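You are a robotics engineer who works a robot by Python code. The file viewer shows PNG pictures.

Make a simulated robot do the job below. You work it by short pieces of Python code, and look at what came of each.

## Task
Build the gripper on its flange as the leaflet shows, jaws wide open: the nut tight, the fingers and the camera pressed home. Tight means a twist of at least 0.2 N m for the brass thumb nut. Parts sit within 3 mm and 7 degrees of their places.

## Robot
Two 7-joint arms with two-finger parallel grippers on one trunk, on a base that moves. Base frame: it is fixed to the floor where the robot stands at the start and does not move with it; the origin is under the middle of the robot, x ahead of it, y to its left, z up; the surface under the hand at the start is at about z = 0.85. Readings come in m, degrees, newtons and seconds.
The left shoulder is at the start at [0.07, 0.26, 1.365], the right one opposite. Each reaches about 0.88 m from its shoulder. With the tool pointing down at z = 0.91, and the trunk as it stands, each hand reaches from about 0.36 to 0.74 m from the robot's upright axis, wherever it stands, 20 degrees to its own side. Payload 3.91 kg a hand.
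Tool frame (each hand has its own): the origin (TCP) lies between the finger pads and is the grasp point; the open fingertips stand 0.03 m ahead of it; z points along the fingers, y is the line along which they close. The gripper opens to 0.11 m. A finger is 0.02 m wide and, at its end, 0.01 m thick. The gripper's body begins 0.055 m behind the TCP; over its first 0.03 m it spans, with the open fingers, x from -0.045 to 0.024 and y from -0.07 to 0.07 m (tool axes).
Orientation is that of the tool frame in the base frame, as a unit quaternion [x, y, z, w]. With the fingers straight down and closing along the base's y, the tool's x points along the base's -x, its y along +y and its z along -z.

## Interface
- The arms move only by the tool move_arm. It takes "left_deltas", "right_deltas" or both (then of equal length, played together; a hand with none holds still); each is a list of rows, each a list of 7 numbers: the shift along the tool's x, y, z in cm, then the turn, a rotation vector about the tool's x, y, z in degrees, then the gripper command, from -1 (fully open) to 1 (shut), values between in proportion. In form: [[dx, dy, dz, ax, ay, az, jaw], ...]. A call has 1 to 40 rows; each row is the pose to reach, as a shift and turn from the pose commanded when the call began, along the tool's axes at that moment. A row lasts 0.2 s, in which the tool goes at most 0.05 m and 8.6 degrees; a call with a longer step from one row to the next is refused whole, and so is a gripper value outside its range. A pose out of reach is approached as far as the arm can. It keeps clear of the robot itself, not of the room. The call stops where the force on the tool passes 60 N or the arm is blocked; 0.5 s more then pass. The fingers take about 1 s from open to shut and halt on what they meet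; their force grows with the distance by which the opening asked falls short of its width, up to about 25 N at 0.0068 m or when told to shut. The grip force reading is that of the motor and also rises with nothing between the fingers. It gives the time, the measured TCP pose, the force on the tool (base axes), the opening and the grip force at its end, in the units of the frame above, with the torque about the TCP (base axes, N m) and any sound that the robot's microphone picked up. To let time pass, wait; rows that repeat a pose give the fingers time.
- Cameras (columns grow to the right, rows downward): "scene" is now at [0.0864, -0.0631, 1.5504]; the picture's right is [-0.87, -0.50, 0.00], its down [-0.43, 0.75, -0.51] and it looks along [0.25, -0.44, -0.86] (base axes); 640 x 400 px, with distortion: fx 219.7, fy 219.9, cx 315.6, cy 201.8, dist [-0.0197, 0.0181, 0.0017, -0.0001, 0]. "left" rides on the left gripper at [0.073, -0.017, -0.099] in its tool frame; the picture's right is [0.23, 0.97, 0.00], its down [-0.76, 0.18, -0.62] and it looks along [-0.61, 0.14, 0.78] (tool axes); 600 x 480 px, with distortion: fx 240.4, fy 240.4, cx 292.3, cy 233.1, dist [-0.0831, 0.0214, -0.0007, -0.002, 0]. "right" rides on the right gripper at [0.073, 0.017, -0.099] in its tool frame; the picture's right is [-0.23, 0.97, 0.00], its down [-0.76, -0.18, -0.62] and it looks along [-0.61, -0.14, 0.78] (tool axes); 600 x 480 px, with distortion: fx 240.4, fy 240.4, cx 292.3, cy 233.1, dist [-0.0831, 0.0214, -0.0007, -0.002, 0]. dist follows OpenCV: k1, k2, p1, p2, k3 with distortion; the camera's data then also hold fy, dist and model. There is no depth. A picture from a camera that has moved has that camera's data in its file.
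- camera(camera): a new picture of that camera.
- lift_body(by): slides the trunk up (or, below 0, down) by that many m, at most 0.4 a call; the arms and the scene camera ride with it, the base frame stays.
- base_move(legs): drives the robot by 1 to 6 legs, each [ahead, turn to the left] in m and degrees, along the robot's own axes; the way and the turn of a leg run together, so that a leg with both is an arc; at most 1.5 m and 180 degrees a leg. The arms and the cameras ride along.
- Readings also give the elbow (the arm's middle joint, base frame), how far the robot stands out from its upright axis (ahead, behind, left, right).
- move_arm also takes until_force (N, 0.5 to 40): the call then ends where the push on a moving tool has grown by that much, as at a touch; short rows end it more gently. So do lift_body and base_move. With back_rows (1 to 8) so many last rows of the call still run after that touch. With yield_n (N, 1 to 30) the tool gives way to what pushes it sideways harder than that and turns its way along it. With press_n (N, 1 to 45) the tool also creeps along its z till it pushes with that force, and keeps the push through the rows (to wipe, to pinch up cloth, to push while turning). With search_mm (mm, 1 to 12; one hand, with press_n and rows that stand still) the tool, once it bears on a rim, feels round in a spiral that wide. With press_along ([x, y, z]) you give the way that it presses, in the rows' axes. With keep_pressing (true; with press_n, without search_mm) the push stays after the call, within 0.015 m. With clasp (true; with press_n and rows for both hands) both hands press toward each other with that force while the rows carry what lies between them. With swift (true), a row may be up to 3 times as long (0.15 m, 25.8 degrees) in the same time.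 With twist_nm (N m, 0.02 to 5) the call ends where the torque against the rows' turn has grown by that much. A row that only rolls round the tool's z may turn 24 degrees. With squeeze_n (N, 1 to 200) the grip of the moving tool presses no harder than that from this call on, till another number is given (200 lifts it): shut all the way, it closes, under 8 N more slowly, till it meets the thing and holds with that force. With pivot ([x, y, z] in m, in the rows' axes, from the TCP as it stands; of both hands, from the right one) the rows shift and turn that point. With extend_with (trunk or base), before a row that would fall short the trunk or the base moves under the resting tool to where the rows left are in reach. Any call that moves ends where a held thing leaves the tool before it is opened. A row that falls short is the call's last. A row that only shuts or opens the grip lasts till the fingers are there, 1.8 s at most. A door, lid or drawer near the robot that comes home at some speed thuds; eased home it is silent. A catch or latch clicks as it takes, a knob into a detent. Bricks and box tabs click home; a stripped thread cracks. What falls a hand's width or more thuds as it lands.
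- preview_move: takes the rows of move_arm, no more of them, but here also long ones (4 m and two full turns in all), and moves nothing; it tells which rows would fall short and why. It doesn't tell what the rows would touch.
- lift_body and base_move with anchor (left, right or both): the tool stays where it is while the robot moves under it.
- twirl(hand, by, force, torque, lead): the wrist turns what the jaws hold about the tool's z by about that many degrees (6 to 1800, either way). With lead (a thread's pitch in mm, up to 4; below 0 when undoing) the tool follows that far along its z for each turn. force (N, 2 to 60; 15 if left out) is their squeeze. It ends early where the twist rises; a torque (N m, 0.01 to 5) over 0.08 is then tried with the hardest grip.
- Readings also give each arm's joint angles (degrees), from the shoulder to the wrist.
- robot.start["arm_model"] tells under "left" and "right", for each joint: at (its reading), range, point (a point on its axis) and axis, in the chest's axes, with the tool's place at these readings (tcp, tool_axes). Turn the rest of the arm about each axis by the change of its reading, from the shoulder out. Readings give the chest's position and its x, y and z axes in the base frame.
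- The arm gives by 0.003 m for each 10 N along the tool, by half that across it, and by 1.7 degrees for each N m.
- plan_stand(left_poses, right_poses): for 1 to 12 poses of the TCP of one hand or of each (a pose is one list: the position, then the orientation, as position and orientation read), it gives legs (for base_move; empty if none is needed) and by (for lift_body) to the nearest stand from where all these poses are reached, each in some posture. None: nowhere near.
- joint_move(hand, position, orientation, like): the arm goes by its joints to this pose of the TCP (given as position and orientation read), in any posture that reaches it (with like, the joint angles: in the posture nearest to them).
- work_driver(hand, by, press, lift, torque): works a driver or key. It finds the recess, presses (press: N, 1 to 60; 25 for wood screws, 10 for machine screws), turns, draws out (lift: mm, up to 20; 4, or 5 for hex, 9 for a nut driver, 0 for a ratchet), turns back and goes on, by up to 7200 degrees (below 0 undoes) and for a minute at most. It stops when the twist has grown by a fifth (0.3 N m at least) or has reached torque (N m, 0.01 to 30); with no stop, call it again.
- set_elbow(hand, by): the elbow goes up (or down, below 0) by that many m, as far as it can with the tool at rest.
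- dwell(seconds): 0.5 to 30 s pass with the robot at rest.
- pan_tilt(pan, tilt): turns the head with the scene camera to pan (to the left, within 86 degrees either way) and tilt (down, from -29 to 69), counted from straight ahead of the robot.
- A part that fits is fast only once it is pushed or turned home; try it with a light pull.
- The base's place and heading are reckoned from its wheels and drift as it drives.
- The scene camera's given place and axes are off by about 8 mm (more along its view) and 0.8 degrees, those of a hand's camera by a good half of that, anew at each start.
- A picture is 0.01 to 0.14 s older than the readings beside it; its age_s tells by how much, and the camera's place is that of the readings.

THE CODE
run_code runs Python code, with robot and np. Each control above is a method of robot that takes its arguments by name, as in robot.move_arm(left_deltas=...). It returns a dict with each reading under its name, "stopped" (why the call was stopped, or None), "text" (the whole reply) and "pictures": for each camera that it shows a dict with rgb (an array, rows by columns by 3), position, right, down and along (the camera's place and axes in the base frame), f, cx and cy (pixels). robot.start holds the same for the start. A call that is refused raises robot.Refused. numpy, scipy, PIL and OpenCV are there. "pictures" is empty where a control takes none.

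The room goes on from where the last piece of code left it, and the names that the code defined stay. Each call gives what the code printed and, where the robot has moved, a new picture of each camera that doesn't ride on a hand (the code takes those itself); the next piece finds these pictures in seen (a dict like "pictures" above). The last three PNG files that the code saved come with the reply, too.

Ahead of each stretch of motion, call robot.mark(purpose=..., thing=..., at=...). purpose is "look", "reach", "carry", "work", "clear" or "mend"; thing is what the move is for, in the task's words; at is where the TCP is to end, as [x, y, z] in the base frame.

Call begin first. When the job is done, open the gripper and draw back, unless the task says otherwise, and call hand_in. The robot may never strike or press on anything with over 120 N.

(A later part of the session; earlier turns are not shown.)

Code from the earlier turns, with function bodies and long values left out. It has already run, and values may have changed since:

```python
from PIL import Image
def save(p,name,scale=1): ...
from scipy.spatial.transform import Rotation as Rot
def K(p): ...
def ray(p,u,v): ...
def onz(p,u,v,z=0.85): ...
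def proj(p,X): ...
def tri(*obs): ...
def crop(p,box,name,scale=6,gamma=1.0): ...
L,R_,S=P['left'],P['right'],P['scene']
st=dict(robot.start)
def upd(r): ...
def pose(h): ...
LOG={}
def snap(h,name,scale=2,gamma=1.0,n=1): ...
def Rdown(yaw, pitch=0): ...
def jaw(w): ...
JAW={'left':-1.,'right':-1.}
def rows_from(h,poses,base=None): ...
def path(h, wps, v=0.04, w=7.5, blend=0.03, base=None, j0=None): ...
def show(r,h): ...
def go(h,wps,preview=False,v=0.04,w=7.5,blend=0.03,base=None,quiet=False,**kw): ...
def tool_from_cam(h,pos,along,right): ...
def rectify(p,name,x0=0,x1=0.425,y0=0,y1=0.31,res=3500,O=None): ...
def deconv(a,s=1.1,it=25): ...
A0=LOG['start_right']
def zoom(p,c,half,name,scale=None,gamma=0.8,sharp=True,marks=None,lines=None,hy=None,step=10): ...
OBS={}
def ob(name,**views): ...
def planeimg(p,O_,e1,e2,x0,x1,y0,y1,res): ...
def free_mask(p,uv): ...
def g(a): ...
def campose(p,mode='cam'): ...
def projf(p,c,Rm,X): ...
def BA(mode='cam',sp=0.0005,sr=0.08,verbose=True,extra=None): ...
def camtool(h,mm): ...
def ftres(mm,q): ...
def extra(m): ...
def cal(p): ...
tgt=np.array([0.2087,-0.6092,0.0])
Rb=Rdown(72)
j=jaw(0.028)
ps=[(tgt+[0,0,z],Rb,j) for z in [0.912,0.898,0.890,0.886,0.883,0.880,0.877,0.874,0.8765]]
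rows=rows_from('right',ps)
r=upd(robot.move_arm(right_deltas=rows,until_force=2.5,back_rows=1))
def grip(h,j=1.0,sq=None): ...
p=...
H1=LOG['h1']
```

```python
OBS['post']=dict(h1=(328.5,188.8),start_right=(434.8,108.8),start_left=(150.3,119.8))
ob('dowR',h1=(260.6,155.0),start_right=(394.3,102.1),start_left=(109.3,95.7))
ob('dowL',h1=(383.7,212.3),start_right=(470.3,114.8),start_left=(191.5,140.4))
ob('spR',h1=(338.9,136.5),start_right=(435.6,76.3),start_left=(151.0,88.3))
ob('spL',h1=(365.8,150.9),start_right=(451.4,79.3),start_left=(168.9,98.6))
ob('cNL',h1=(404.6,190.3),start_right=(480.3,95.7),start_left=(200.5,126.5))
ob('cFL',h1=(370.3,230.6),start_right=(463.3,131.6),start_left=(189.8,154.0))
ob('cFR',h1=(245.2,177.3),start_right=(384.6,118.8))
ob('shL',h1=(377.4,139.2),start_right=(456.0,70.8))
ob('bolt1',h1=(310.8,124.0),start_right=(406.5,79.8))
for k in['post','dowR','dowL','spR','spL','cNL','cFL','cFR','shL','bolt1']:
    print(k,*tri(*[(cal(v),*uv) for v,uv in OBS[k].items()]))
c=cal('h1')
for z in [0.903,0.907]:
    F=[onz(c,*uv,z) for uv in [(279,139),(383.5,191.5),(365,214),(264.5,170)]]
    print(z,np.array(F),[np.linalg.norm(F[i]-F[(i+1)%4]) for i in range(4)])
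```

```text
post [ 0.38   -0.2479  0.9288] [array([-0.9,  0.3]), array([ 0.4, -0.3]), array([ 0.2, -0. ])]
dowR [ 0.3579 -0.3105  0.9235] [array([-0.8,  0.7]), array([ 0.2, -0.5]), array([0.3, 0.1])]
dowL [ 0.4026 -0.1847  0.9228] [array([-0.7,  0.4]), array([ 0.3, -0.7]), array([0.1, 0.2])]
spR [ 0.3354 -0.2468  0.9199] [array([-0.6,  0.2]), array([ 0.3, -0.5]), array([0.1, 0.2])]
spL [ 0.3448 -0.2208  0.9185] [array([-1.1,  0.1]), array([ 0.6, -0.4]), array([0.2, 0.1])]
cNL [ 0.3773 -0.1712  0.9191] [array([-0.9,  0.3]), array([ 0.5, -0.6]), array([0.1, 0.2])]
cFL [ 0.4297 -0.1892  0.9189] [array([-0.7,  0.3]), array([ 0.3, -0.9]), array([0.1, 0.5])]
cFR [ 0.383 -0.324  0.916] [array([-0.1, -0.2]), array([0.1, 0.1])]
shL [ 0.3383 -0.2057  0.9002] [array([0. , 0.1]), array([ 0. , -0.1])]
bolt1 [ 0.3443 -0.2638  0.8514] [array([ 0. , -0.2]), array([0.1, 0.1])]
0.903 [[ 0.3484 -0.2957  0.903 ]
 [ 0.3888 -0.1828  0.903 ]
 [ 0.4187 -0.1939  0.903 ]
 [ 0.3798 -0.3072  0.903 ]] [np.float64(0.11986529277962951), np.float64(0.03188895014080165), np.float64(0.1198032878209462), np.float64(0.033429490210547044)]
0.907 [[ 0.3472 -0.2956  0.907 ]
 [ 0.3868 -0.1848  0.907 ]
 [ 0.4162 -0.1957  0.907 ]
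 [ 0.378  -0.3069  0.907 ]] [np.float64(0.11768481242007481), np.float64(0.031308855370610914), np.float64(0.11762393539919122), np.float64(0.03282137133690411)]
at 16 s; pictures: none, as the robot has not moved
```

```python
HC=np.array([0.380,-0.2478,0.0]);HY=-19.5
for yaw in [-19.5,0,70.5]:
    print(yaw);go('right',[(HC+[0,0,0.985],Rdown(yaw),1),(HC+[0,0,0.94],Rdown(yaw),1)],preview=True)
go('right',[(HC+[0,0,1.0],Rdown(90),1),(HC+[0,0,0.985],Rdown(160.5),1),(HC+[0,0,0.94],Rdown(160.5),1)],preview=True)
print(st['right_elbow'],st['chest position'])
AM=robot.start['arm_model']
def fk(h,q,chest=None):
    a=AM[h];T=np.eye(4);pts=[]
    for i in range(7):
        ax=np.array(a['axis'][i]);ax/=np.linalg.norm(ax);pt=np.array(a['point'][i])
        pts.append(T[:3,:3]@pt+T[:3,3])
        Rm=Rot.from_rotvec(ax*np.radians(q[i]-a['at'][i])).as_matrix()
        Ti=np.eye(4);Ti[:3,:3]=Rm;Ti[:3,3]=pt-Rm@pt;T=T@Ti
    ch=np.array(st['chest position']) if chest is None else np.array(chest)
    return ch+T[:3,:3]@np.array(a['tcp'])+T[:3,3],T[:3,:3]@np.array(a['tool_axes']).T,np.array(pts)+ch
print(fk('right',st['right_joint angles']))
```

```text
-19.5
9 right hand would fall short: row 4, 5, 6, 7, 8, 9 (row 4: joint 7 at its end (1 is at the shoulder); short by 0.01 m and 7.0 degrees; another posture of the arm reaches the last pose; with extend_with the robot looks for a place from which the rows are in reach)
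0
6 right hand would fall short: row 4 (row 4: joint 5, 7 at its end (1 is at the shoulder); short by 0.011 m and 3.0 degrees; another posture of the arm reaches the last pose; with extend_with the robot looks for a place from which the rows are in reach)
70.5
10 every row is in reach
22 every row is in reach
[0.3599, -0.5087, 1.3501] [-0.0012, -0.0005, 1.3646]
(array([ 0.3536, -0.2843,  1.0232]), array([[-0.9394, -0.3428,  0.004 ],
       [-0.3428,  0.9394, -0.0051],
       [-0.002 , -0.0062, -1.    ]]), array([[ 0.0686, -0.1879,  1.3647],
       [ 0.0686, -0.2603,  1.3647],
       [ 0.1488, -0.3408,  1.364 ],
       [ 0.3563, -0.5078,  1.3515],
       [ 0.373 , -0.2831,  1.2881],
       [ 0.3528, -0.2833,  1.2132],
       [ 0.3531, -0.2835,  1.1582]]))
at 16 s; pictures: scene
```

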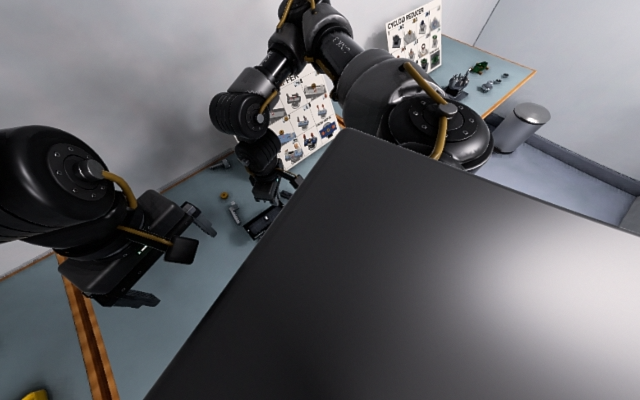

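```python
go('right',[(HC+[-0.005,-0.005,1.0],Rdown(110),1),(HC+[0,0,0.978],Rdown(160.5),1)])
p=snap('right','h2',2,0.7,n=4)
zoom(p,(290,180),135,'a.png',5,hy=80,gamma=0.5,marks=proj(cal(p),[[0.380,-0.2479,0.9288],[0.3579,-0.3105,0.9235],[0.4026,-0.1847,0.9228],[0.3354,-0.2468,0.9199],[0.3448,-0.2208,0.9185]]));
```

```text
stopped: None | t 20.5
  position [0.3812, -0.2465, 0.978];  orientation [0.986, -0.169, 0.002, -0.002];  contact_force [-0.6, -0.5, 0.8];  ft_torque [-0.01, 0.01, 0.0];  gripper_width 0.0113;  finger_force 13.4;  joint angles [86.9, 36.3, -117.3, 125.8, -67.0, -18.9, 15.8];
  > right joints allow a turn about the tool's z of: [150.0, -190.0]
zoom a.png origin 155 100 scale 5
at 21 s; pictures: scene, h2.png, a.png
```

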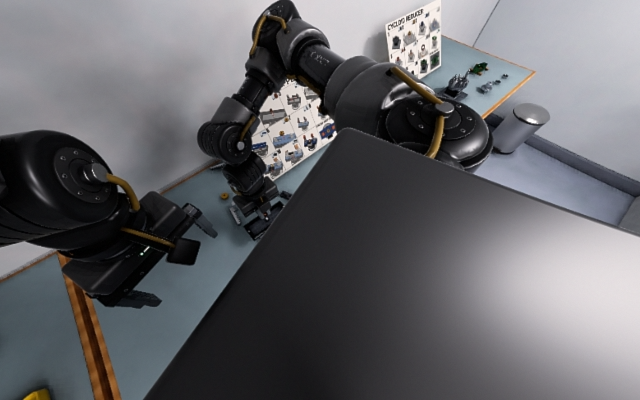

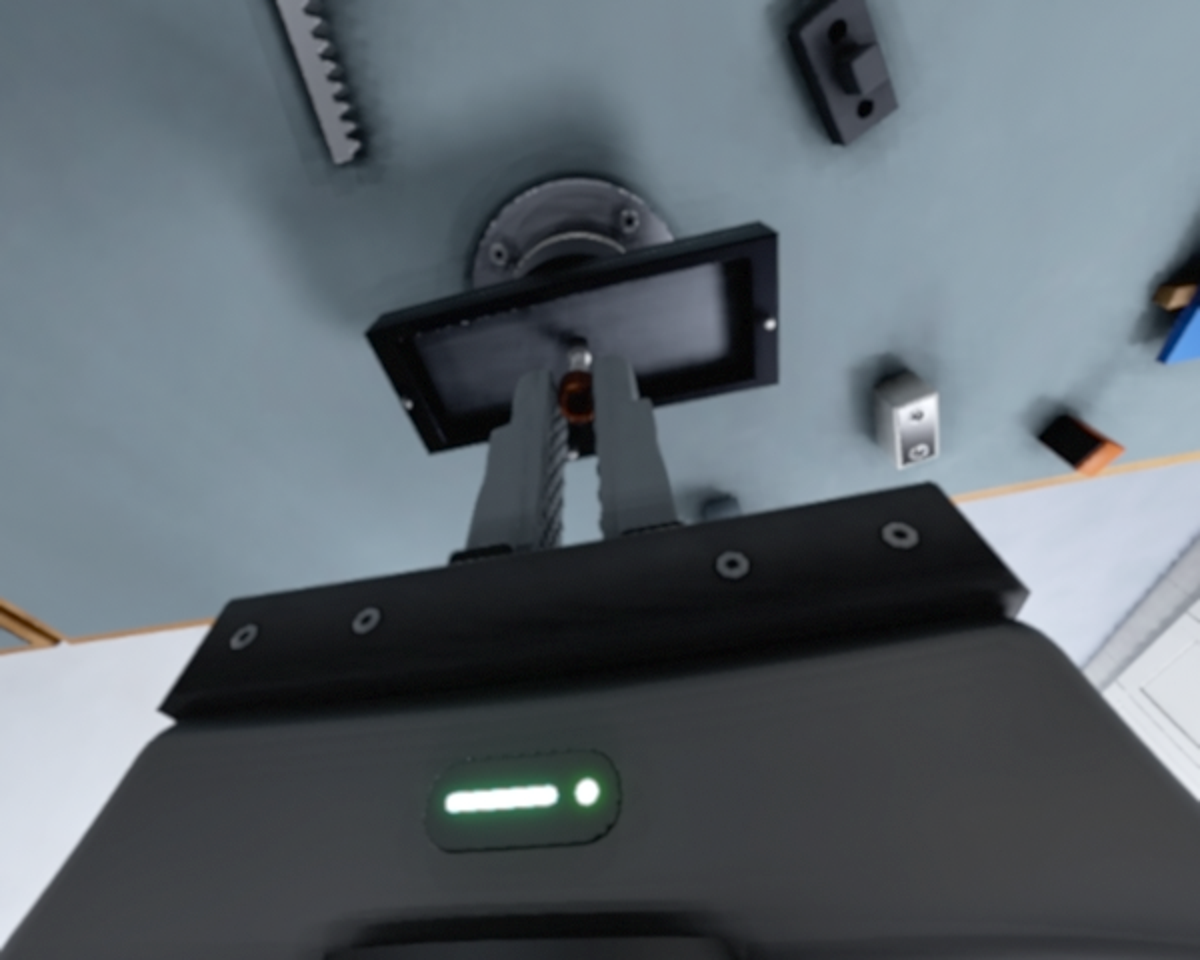

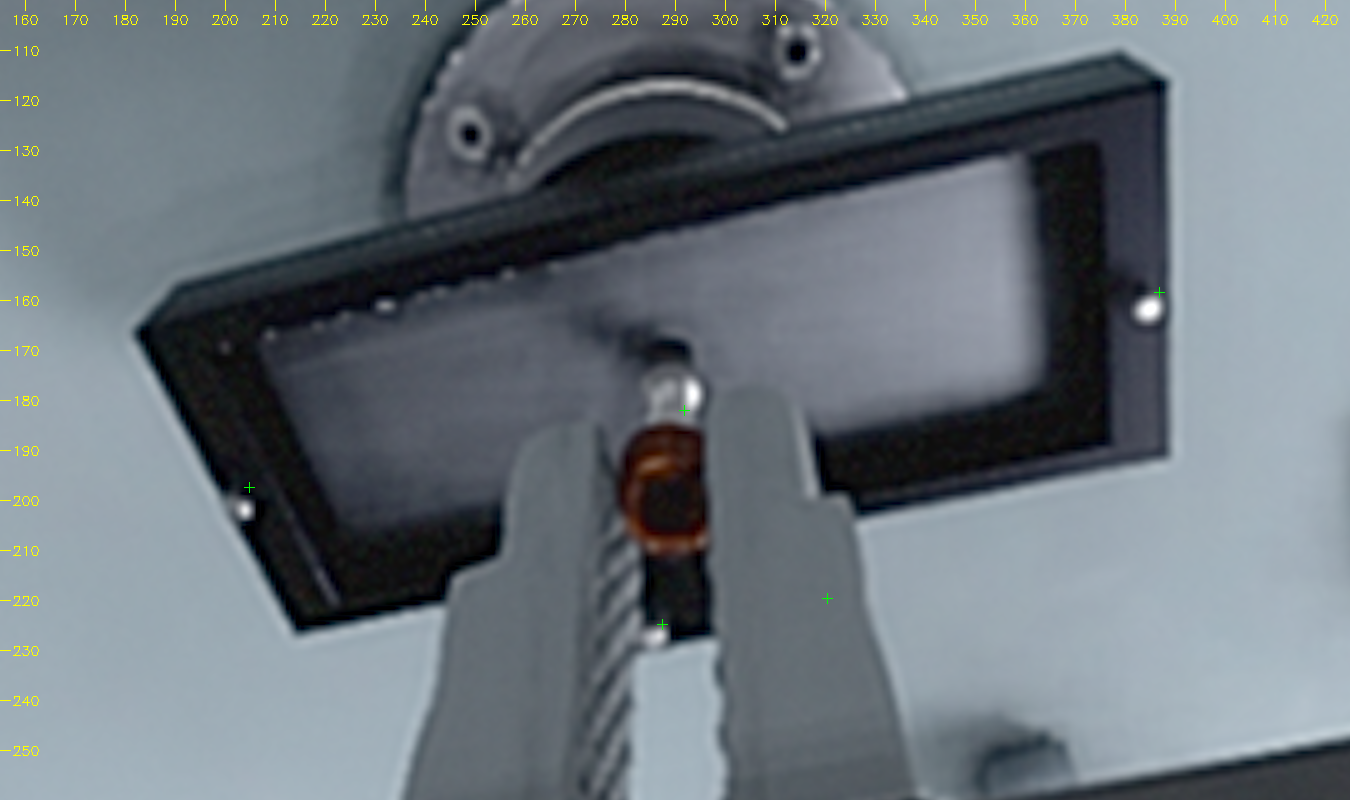

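```python
for v,p in LOG.items():
    if p['cam']=='right':
        c,Rc=campose(p,'cam');c2,Rc2=campose(p,'tcp')
        print(v,'world d',(c-c2)*1e3,'tool d',p['tR'].inv().apply(c-c2)*1e3,'rot',np.degrees((Rc*Rc2.inv()).as_rotvec()))
ob('dowR',h2=(384.8,161.7));ob('dowL',h2=(204.0,201.6));ob('spL',h2=(286.0,227.3))
ob('cNL',h2=(214.2,226.8));ob('cFL',h2=(181.5,166.2));ob('cFR',h2=(388.6,116.2));ob('cNR',h2=(389.0,191.4),start_left=(111.0,76.0))
for mode in['cam','tcp']:
    m,VP,PT=BA(mode,extra=extra)
    print({k:np.round(v,4) for k,v in PT.items() if k in('post','dowR','dowL','spR','spL','cNL','cFL','cFR','cNR','bush','pinion','bolt1')})
zoom(LOG['h2'],(290,192),30,'a.png',14,gamma=0.5);
```

```text
start_right world d [-0.0341 -0.446  -0.8   ] tool d [ 0.0333 -0.446   0.8   ] rot [0. 0. 0.]
leaf1 world d [0.237  0.8839 0.1753] tool d [-0.2894  0.8709 -0.1609] rot [ 0.0812 -0.1681 -0.1437]
ov1 world d [-0.3052  0.7205 -0.6212] tool d [-0.5884  0.5126  0.6239] rot [ 0.1501 -0.0912 -0.2226]
bush1 world d [-1.7726  1.9316 -0.3794] tool d [-1.2903  2.2812  0.3852] rot [-0.0889 -0.2297 -0.1319]
bush2 world d [1.1274 0.9316 0.1206] tool d [-1.234  -0.7844 -0.1234] rot [-0.0011 -0.2465 -0.1735]
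bush3 world d [0.1895 0.3373 0.2944] tool d [-0.3809 -0.0759 -0.2923] rot [-0.0405 -0.2445 -0.1517]
h1 world d [-1.0315  1.6859  1.0668] tool d [ 0.3901  1.9327 -1.0756] rot [-0.1761 -0.1666  0.0831]
h2 world d [-0.4169  0.3617  0.3417] tool d [-0.5124 -0.2038 -0.3424] rot [ 0.0657  0.0852 -0.0984]
cam cost 48.2 n 614
  right [ 0.2705  2.669  -3.4424  0.0881  0.5786  0.4881] sd [0.3297 0.487  0.6704 0.1173 0.0986 0.0905] tool-frame dt [-0.0103  0.2699 -4.3555]
  left [ 2.4383  1.9981 -1.6383  0.0192  0.215  -0.0759] sd [1.6474 1.8903 1.7838 0.2143 0.1999 0.1426] tool-frame dt [ 0.0233  2.5033 -2.5211]
   bush1 [ 0.3959 -0.0081  0.0823  0.0117 -0.024  -0.0226]
   h1 [ 0.0733 -0.2745 -0.1122 -0.0197  0.0003 -0.0379]
   h2 [-0.0191 -0.3614 -0.2967 -0.0289 -0.0075  0.022 ]
   leaf1 [ 0.0175  0.2271 -0.8609  0.0653  0.0356 -0.0268]
   ov1 [-0.3887  0.1695  0.5022  0.0172 -0.0091  0.0723]
   start_left [-0.0008  0.0612  0.0653  0.0042  0.0018  0.0074]
   start_right [-0.076   0.1508  0.4537  0.0409 -0.0116  0.0366]
{'bush': array([ 0.2077, -0.6078,  0.859 ]), 'pinion': array([ 0.1423, -0.5826,  0.862 ]), 'post': array([ 0.3788, -0.2459,  0.9299]), 'dowR': array([ 0.3565, -0.3088,  0.9249]), 'dowL': array([ 0.4006, -0.1827,  0.9248]), 'spR': array([ 0.3341, -0.245 ,  0.9206]), 'spL': array([ 0.3433, -0.2188,  0.9198]), 'cNL': array([ 0.3763, -0.1684,  0.9195]), 'cFL': array([ 0.4289, -0.1866,  0.9197]), 'cFR': array([ 0.3812, -0.3224,  0.9195]), 'bolt1': array([ 0.3419, -0.2632,  0.8579]), 'cNR': array([ 0.3292, -0.3039,  0.92  ])}
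tcp cost 45.7 n 614
  right [ 0.88    2.0862 -2.8936 -0.0543  0.3833  0.4756] sd [0.3172 0.4888 0.6663 0.1149 0.0959 0.0925] tool-frame dt [-0.0367  0.8905 -3.5641]
  left [ 1.8379  1.3445 -0.0304  0.0494  0.2354 -0.1261] sd [1.6177 1.844  1.7328 0.2109 0.1947 0.1413] tool-frame dt [-0.5891  2.0264 -0.8566]
   bush1 [-0.1547  0.0521  0.2184  0.0032 -0.0296 -0.0087]
   h1 [ 0.0272  0.0873  0.1104  0.0158 -0.0063  0.0014]
   h2 [ 0.097  -0.608  -0.4087 -0.0509 -0.015   0.0124]
   leaf1 [ 0.2319  0.4438 -0.31    0.0801 -0.0207 -0.012 ]
   ov1 [-0.2176 -0.049   0.3566  0.0017 -0.0036 -0.0038]
   start_left [0.016  0.0524 0.0229 0.0032 0.0028 0.0093]
   start_right [-0.0003 -0.0518 -0.0185  0.0227  0.0201  0.1107]
{'bush': array([ 0.2083, -0.609 ,  0.8584]), 'pinion': array([ 0.143 , -0.5845,  0.863 ]), 'post': array([ 0.3794, -0.2468,  0.929 ]), 'dowR': array([ 0.3572, -0.3095,  0.9239]), 'dowL': array([ 0.4012, -0.1837,  0.9241]), 'spR': array([ 0.3348, -0.2458,  0.9199]), 'spL': array([ 0.3441, -0.2197,  0.919 ]), 'cNL': array([ 0.377 , -0.1695,  0.9188]), 'cFL': array([ 0.4294, -0.1877,  0.9188]), 'cFR': array([ 0.3818, -0.3231,  0.9183]), 'bolt1': array([ 0.3428, -0.2638,  0.856 ]), 'cNR': array([ 0.33  , -0.3047,  0.9191])}
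zoom a.png origin 260 162 scale 14
at 21 s; pictures: a.png
```

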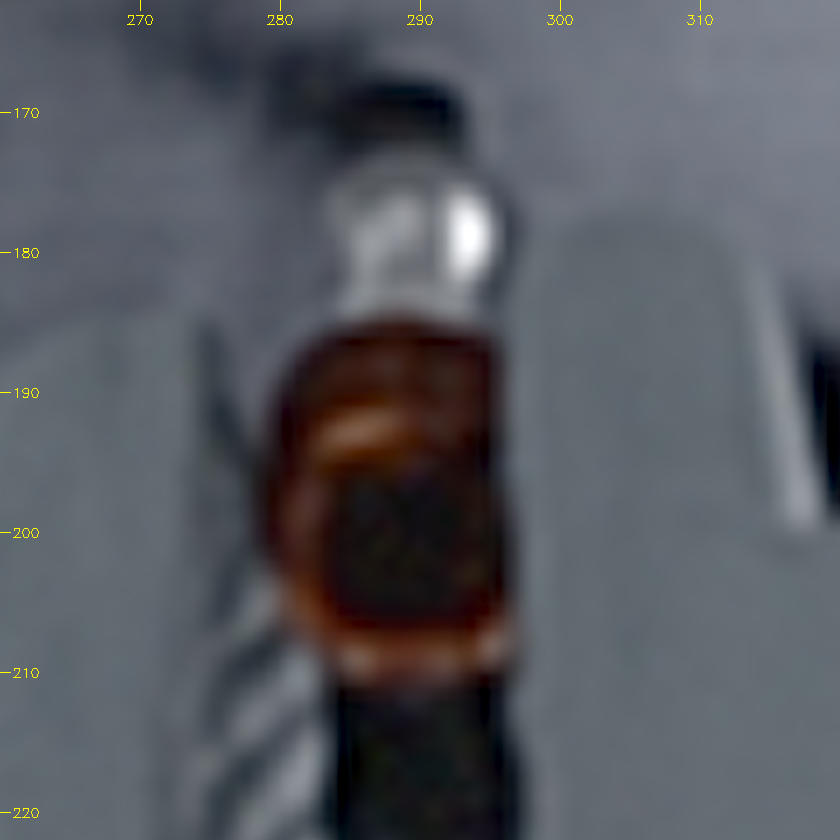

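```python
MM={'right':m[0].copy(),'left':m[1].copy()}
def toolcam(h='right'):
    c,Rm=camtool(h,MM[h]);q=dict(LOG['start_'+h]);q['position']=c;q['right'],q['down'],q['along']=Rm.T;return q
TC=toolcam()
def true_tool(v):
    c,Rc=VP[v];ct,Rm=camtool('right',MM['right']);Rt=Rc*Rot.from_matrix(Rm).inv();return c-Rt.apply(ct),Rt
for z in [0.021,0.022,0.023]: print(onz(TC,288.8,200.8,z))
tp_,tR_=true_tool('h2');print(tp_,LOG['h2']['tp'],tR_.as_euler('zyx',degrees=True))
HC=(PT['dowR']+PT['dowL']+PT['cNL']+PT['cFL']+PT['cFR']+PT['cNR']+PT['post'])/7;HC[2]=0
d=(PT['dowL']-PT['dowR'])+(PT['cNL']-PT['cNR'])+(PT['cFL']-PT['cFR']);HY=np.degrees(np.arctan2(-d[0],d[1]))
Vv=np.array([np.cos(np.radians(HY)),np.sin(np.radians(HY)),0]);Uu=np.cross(Vv,[0,0,1]);Z=np.array([0,0,1.])
def HW(u,v,z): return HC+u*Uu+v*Vv+z*Z
def toH(X): X=np.array(X)-HC;return np.stack([X@Uu,X@Vv,X@Z],-1)
print(HC,HY)
for k in('post','dowR','dowL','spR','spL','cNL','cFL','cFR','cNR'): print(k,toH(PT[k]))
def vcam(v):
    q=dict(LOG[v]);q['position']=VP[v][0];q['right'],q['down'],q['along']=VP[v][1].as_matrix().T;return q
c=vcam('h2')
print('rim',toH([onz(c,*uv,0.919) for uv in [(375.3,128.3),(377.2,188.5),(223,221)]]))
for z in[0.905,0.907,0.909]: print('floor',z,toH([onz(c,*uv,z) for uv in [(364,177.5),(361,140),(224,207.5),(207,169),(288.5,167.5)]]))
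print('post in tool',tR_.inv().apply(HW(0,0,0.929)-tp_))
```

```text
[0.0015 0.0004 0.021 ]
[0.001  0.0003 0.022 ]
[0.0004 0.0002 0.023 ]
[ 0.3813 -0.2472  0.9775] [ 0.3812 -0.2465  0.978 ] [  19.439     0.2794 -179.8638]
[ 0.3794 -0.2464  0.    ] -19.2938474970428
post [0.0003 0.0001 0.929 ]
dowR [ 0.0669 -0.0002  0.9239]
dowL [-0.0664 -0.0001  0.9241]
spR [ 0.0142 -0.0423  0.9199]
spL [-0.0136 -0.0422  0.919 ]
cNL [-0.0718 -0.0277  0.9188]
cFL [-0.072   0.0278  0.9188]
cFR [0.0716 0.0275 0.9183]
cNR [ 0.0714 -0.0274  0.9191]
rim [[ 0.0626  0.022   0.919 ]
 [ 0.0625 -0.0229  0.919 ]
 [-0.0622 -0.0236  0.919 ]]
floor 0.905 [[ 0.0562 -0.019   0.905 ]
 [ 0.0559  0.0113  0.905 ]
 [-0.0627 -0.0192  0.905 ]
 [-0.0616  0.0167  0.905 ]
 [-0.0002  0.0027  0.905 ]]
floor 0.907 [[ 0.0557 -0.018   0.907 ]
 [ 0.0554  0.012   0.907 ]
 [-0.0618 -0.0181  0.907 ]
 [-0.0607  0.0174  0.907 ]
 [ 0.      0.0036  0.907 ]]
floor 0.909 [[ 0.0553 -0.0169  0.909 ]
 [ 0.055   0.0127  0.909 ]
 [-0.0608 -0.017   0.909 ]
 [-0.0598  0.0181  0.909 ]
 [ 0.0002  0.0044  0.909 ]]
post in tool [-0.0022  0.0001  0.0485]
at 21 s; pictures: none, as the robot has not moved
```

```python
def rel(h,rows,**kw):
    r=upd(robot.move_arm(**{h+'_deltas':[[float(x) for x in q] for q in rows]},**kw));JAW[h]=rows[-1][6];show(r,h);return r
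rows=[[-0.32,0,z,0,0,0,1] for z in [0.4,0.9,1.3,1.6,1.9,2.3,2.7,3.1,3.4,3.7,3.9,4.1]]
rel('right',rows,until_force=3)
p=snap('right','h3',0,n=2);zoom(p,(290,195),60,'a.png',8,gamma=0.5);
```

```text
stopped: stopped in row 8 (right hand): the force on the tool changed by as much as was asked; the commanded pose now lies on the row's line, as far along as the tool got | t 22.7
  position [0.3781, -0.2466, 0.9516];  orientation [0.985, -0.17, 0.002, -0.002];  contact_force [0.5, 0.6, 0.0];  ft_torque [0.02, -0.04, 0.0];  gripper_width 0.0113;  finger_force 13.8;  joint angles [83.2, 36.0, -117.8, 123.2, -65.3, -21.7, 13.4];
  > right joints allow a turn about the tool's z of: [160.0, -190.0]
  > stopped in row 8 (right hand): the force on the tool changed by as much as was asked; the commanded pose now lies on the row's line, as far along as the tool got
zoom a.png origin 230 135 scale 8
at 23 s; pictures: scene, a.png
```

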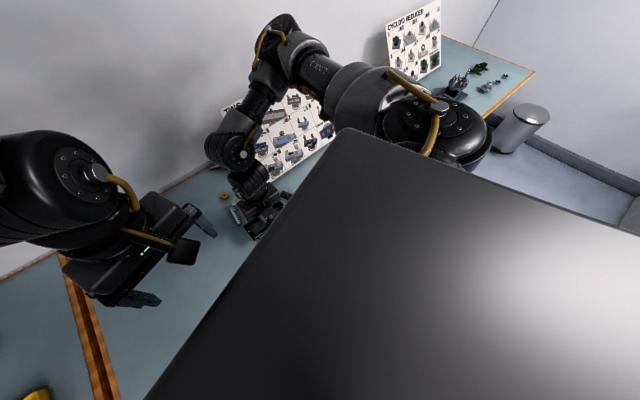

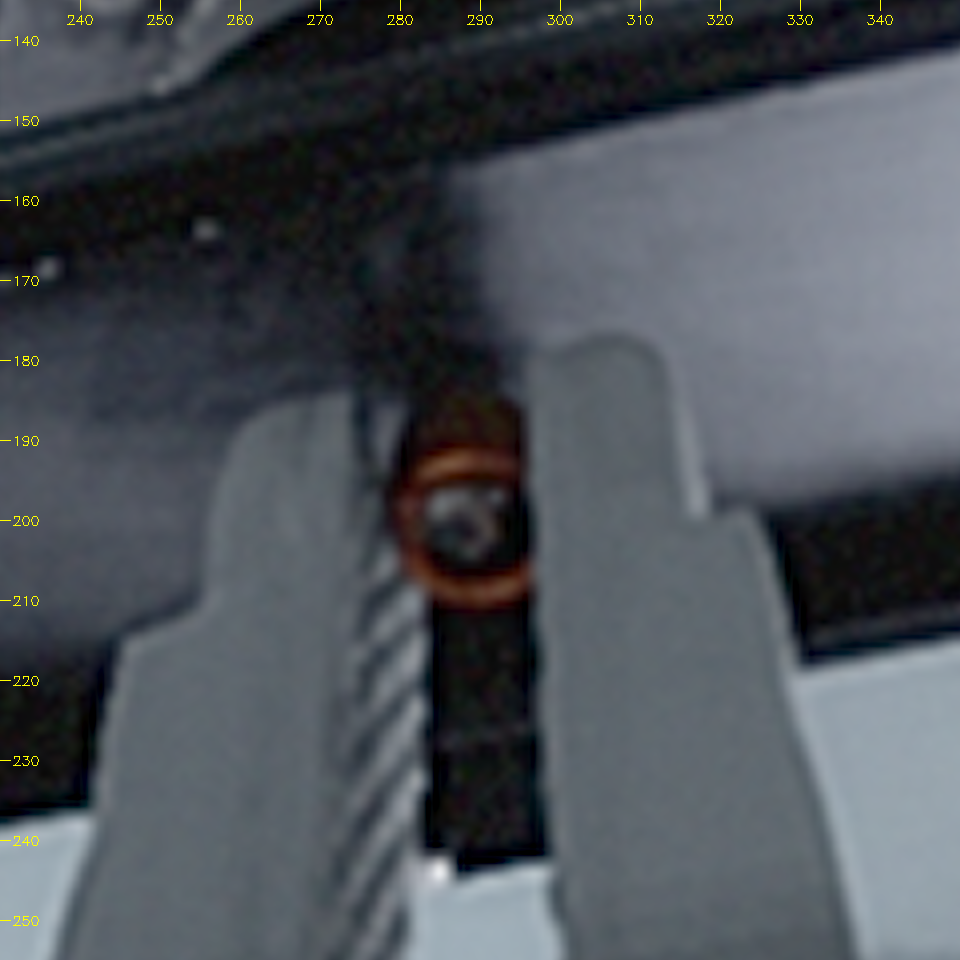

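```python
rows=[[0,0,z,0,0,0,1] for z in [0.15,0.3,0.5,0.7,0.9,1.1,1.25,1.4,1.55]]
rel('right',rows,until_force=7)
p=snap('right','h4',0,n=2);zoom(p,(290,195),60,'a.png',8,gamma=0.5);
```

```text
stopped: stopped in row 3 (right hand): the force on the tool changed by as much as was asked; the commanded pose now lies on the row's line, as far along as the tool got | t 23.9
  position [0.3783, -0.2464, 0.9512];  orientation [0.985, -0.17, 0.001, -0.003];  contact_force [0.3, 0.2, 0.2];  ft_torque [0.01, -0.02, 0.0];  gripper_width 0.0113;  finger_force 13.1;  joint angles [83.1, 36.0, -117.7, 123.1, -65.4, -21.7, 13.4];
  > right joints allow a turn about the tool's z of: [160.0, -190.0]
  > stopped in row 3 (right hand): the force on the tool changed by as much as was asked; the commanded pose now lies on the row's line, as far along as the tool got
zoom a.png origin 230 135 scale 8
at 24 s; pictures: scene, a.png
```

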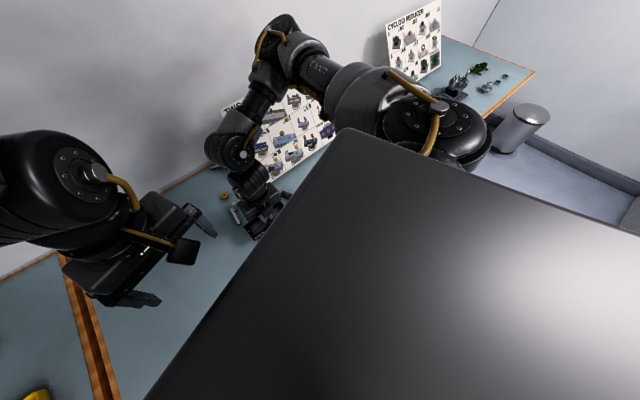

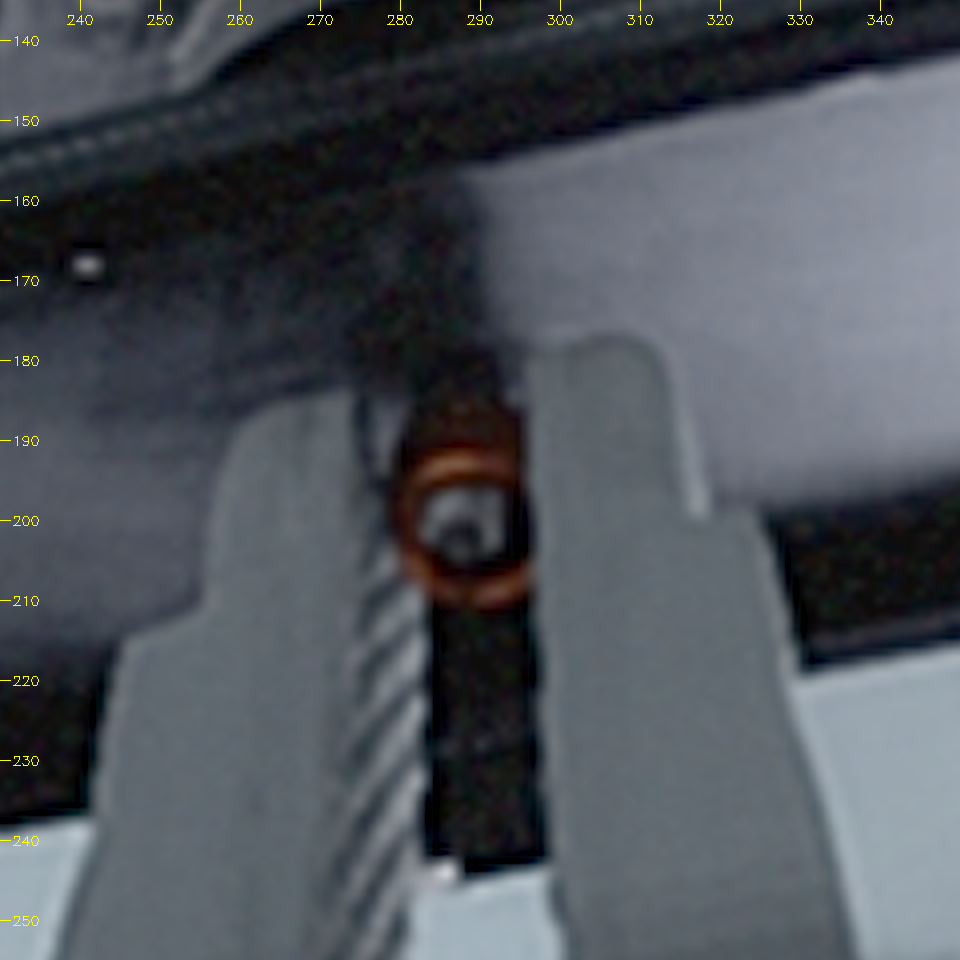

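```python
p=snap('right','h4',0,n=8);zoom(p,(288,198),22,'a.png',20,gamma=0.5,step=5);
zoom(p,(290,180),150,'b.png',5,hy=80,gamma=0.5,marks=proj(cal(p),[PT[k] for k in('post','dowR','dowL','spL','cNL','cFL','cFR','cNR')]));
print(onz(TC,287.6,202.4,0.0222),onz(TC,288.8,201.2,0.022))
print(p['tR'].inv().apply(HW(0,0,0.929)-p['tp']))
```

```text
zoom a.png origin 266 176 scale 20
zoom b.png origin 140 100 scale 5
[-0.0001 -0.0007  0.0222] [0.0007 0.0002 0.022 ]
[ 0.001  -0.0002  0.0222]
at 24 s; pictures: a.png, b.png
```

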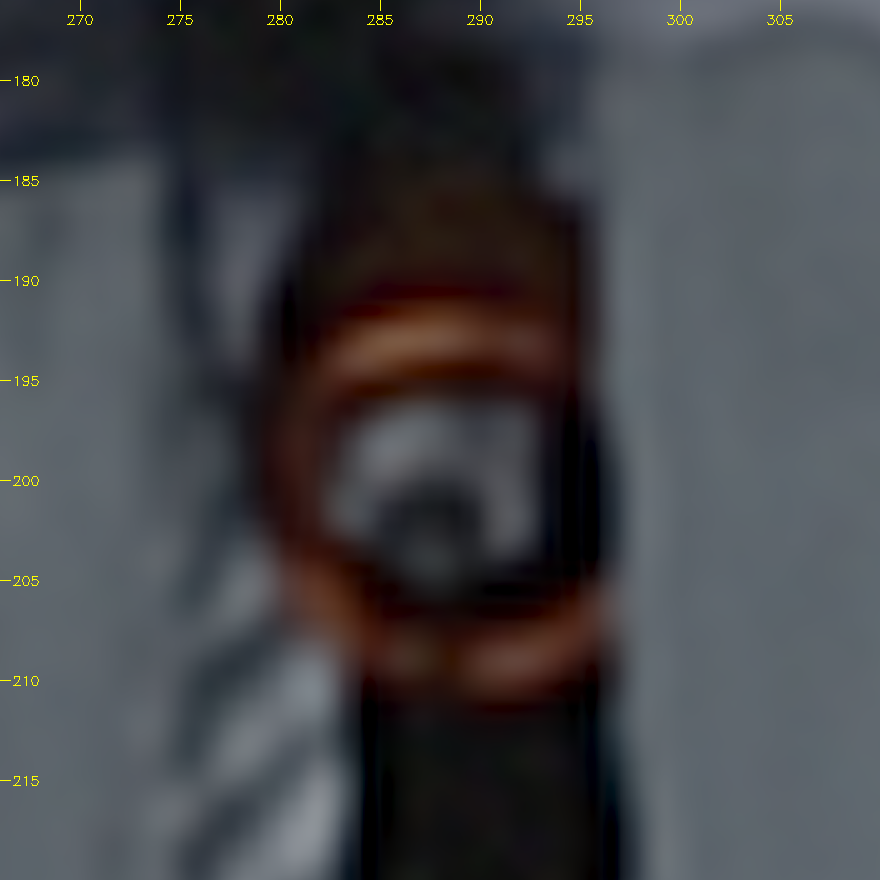

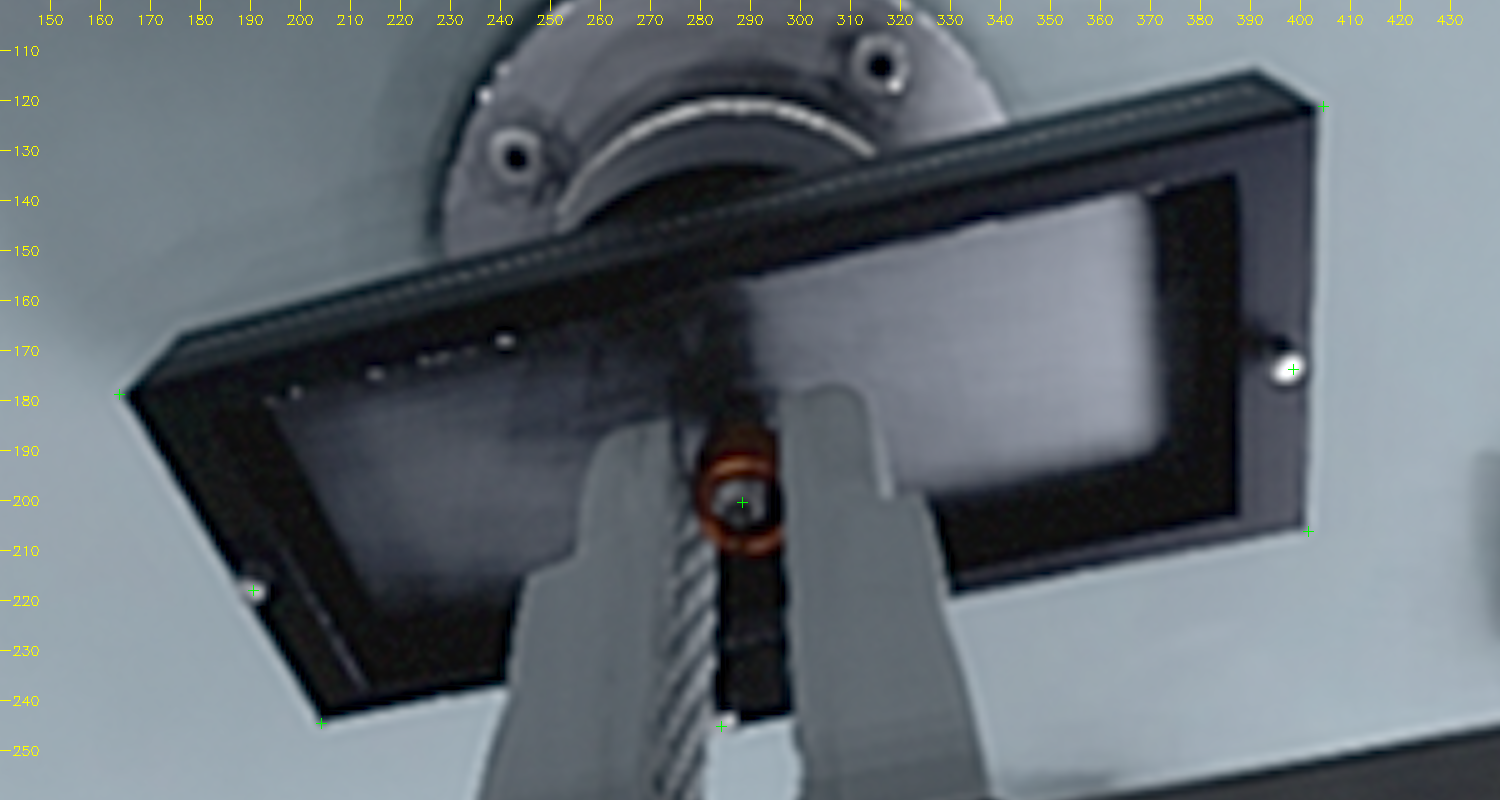

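```python
robot.mark(purpose='work',thing='bush',at=[0.379,-0.246,0.940])
rows=[[-0.02,-0.04,0,0,0,0,1]]+[[-0.04,-0.08,0,0,0,0,1]]*8
rel('right',rows,press_n=5)
p=snap('right','h5',0,n=2);zoom(p,(290,195),60,'a.png',8,gamma=0.5);
```

```text
stopped: None | t 25.9
  position [0.3783, -0.2454, 0.9465];  orientation [0.985, -0.171, 0.003, 0.0];  contact_force [3.2, -0.6, 0.8];  ft_torque [-0.05, -0.08, 0.0];  gripper_width 0.0113;  finger_force 13.5;  joint angles [82.4, 35.8, -117.8, 122.4, -65.1, -22.4, 12.9];
  > right joints allow a turn about the tool's z of: [160.0, -180.0]
zoom a.png origin 230 135 scale 8
at 26 s; pictures: scene, a.png
```

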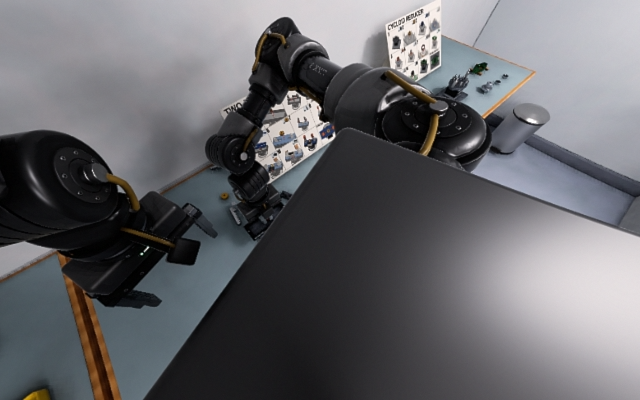

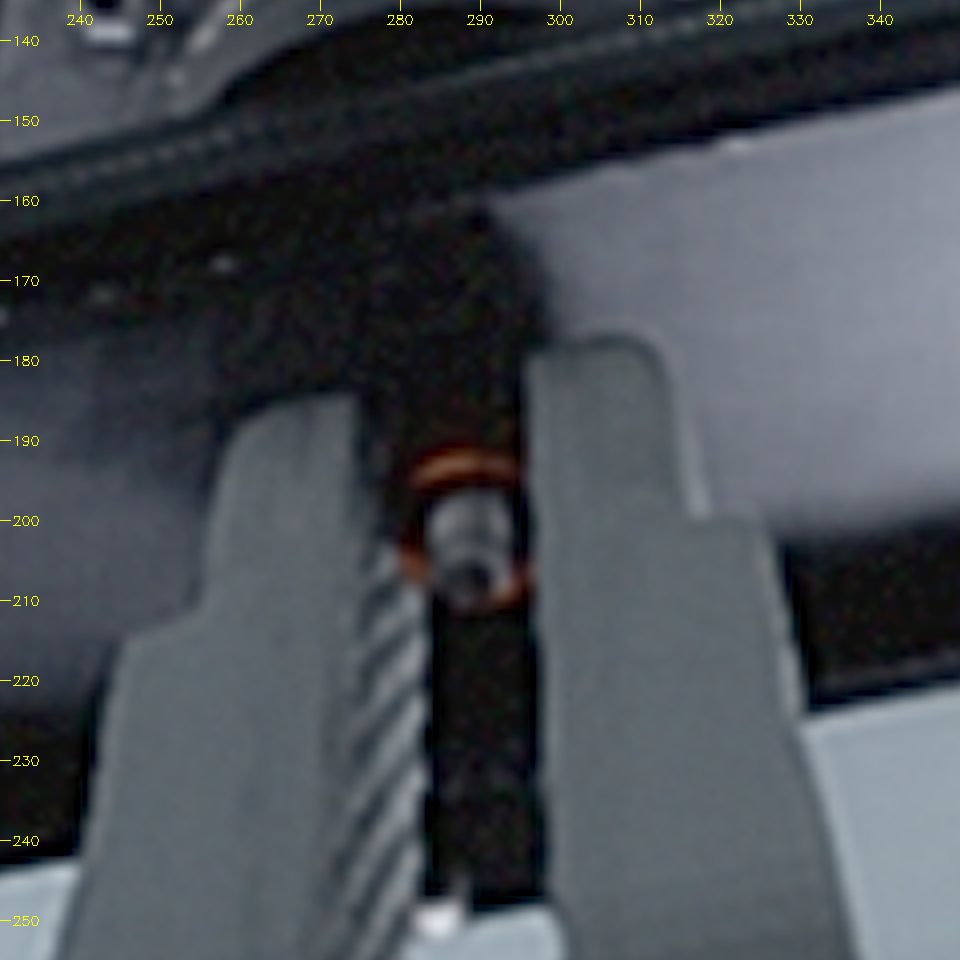

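```python
rows=[[0.04,0,z,0,0,0,1] for z in [0.15,0.3,0.45,0.6,0.75,0.9,1.05,1.2]]
rel('right',rows,until_force=6)
p=snap('right','h6',0,n=2);zoom(p,(290,195),60,'a.png',8,gamma=0.5);
```

```text
stopped: stopped in row 7 (right hand): the force on the tool changed by as much as was asked; the commanded pose now lies on the row's line, as far along as the tool got | t 27.9
  position [0.378, -0.2469, 0.9396];  orientation [0.985, -0.17, 0.002, 0.0];  contact_force [1.6, -2.1, -0.2];  ft_torque [-0.02, -0.04, -0.02];  gripper_width 0.0113;  finger_force 13.0;  joint angles [81.5, 35.7, -117.7, 121.5, -64.7, -22.7, 12.0];
  > right joints allow a turn about the tool's z of: [160.0, -180.0]
  > stopped in row 7 (right hand): the force on the tool changed by as much as was asked; the commanded pose now lies on the row's line, as far along as the tool got
zoom a.png origin 230 135 scale 8
at 28 s; pictures: scene, a.png
```

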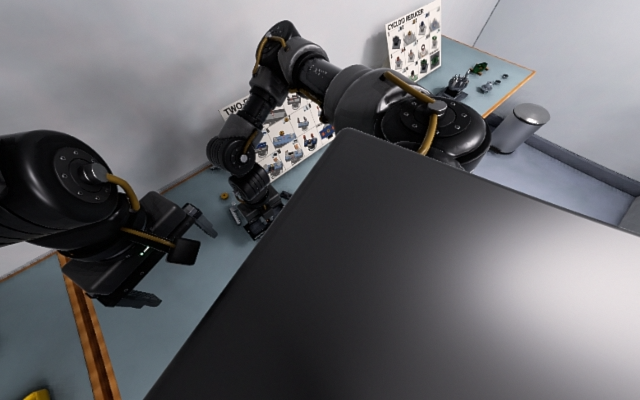

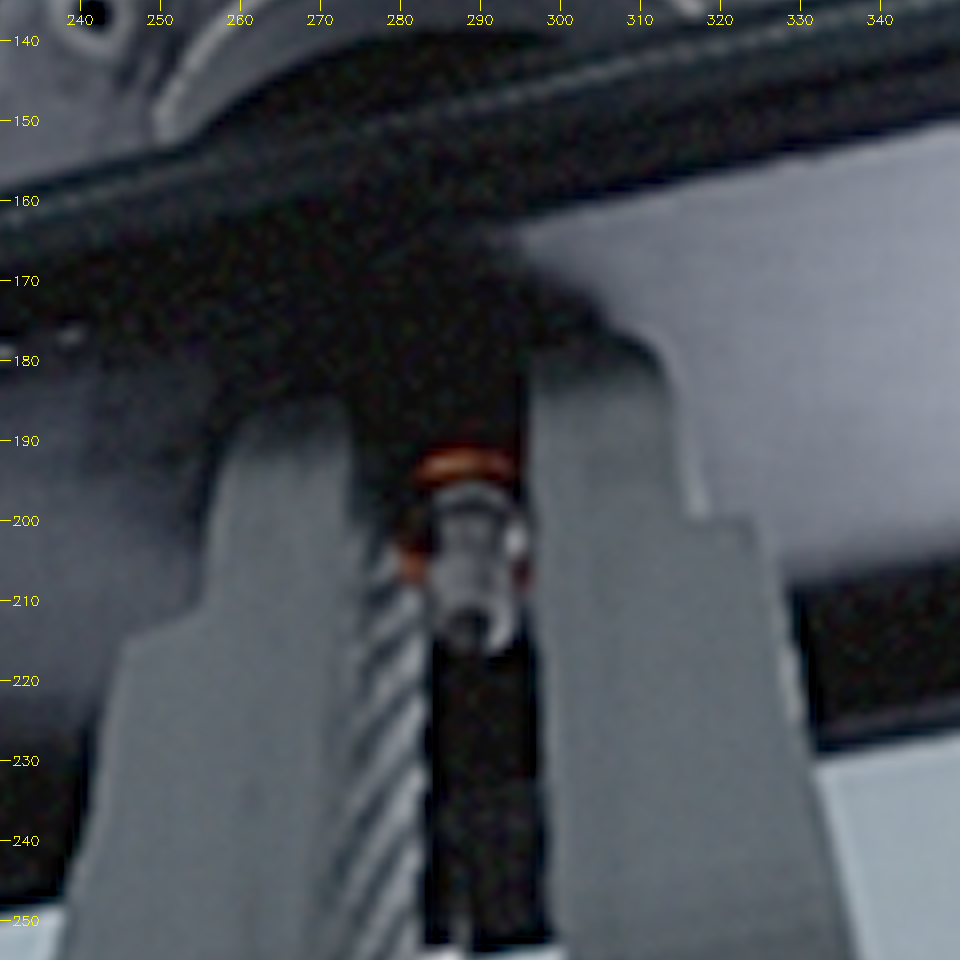

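```python
s=snap('scene','s1',0,n=8)
zoom(s,(228,190),40,'a.png',12,gamma=0.7);
S0=dict(S);S0['cam']='scene';LOG['s0']=S0
zoom(S0,(232,195),40,'b.png',12,gamma=0.7);
c=vcam('h2')
print('rack1 bar',onz(c,168,83,0.858),onz(c,138,0,0.858),onz(c,181,74,0.858))
im=planeimg(c,np.array([0.44,-0.16,0.858]),np.array([0,-1,0.]),np.array([1,0,0.]),0,0.12,0,0.1,6000)[0]
Image.fromarray(np.clip(im*1.3,0,255).astype(np.uint8)).save('c.png')
```

```text
zoom a.png origin 188 150 scale 12
zoom b.png origin 192 155 scale 12
rack1 bar [ 0.4802 -0.1946  0.858 ] [ 0.5261 -0.217   0.858 ] [ 0.4786 -0.2082  0.858 ]
at 28 s; pictures: a.png, b.png, c.png
```

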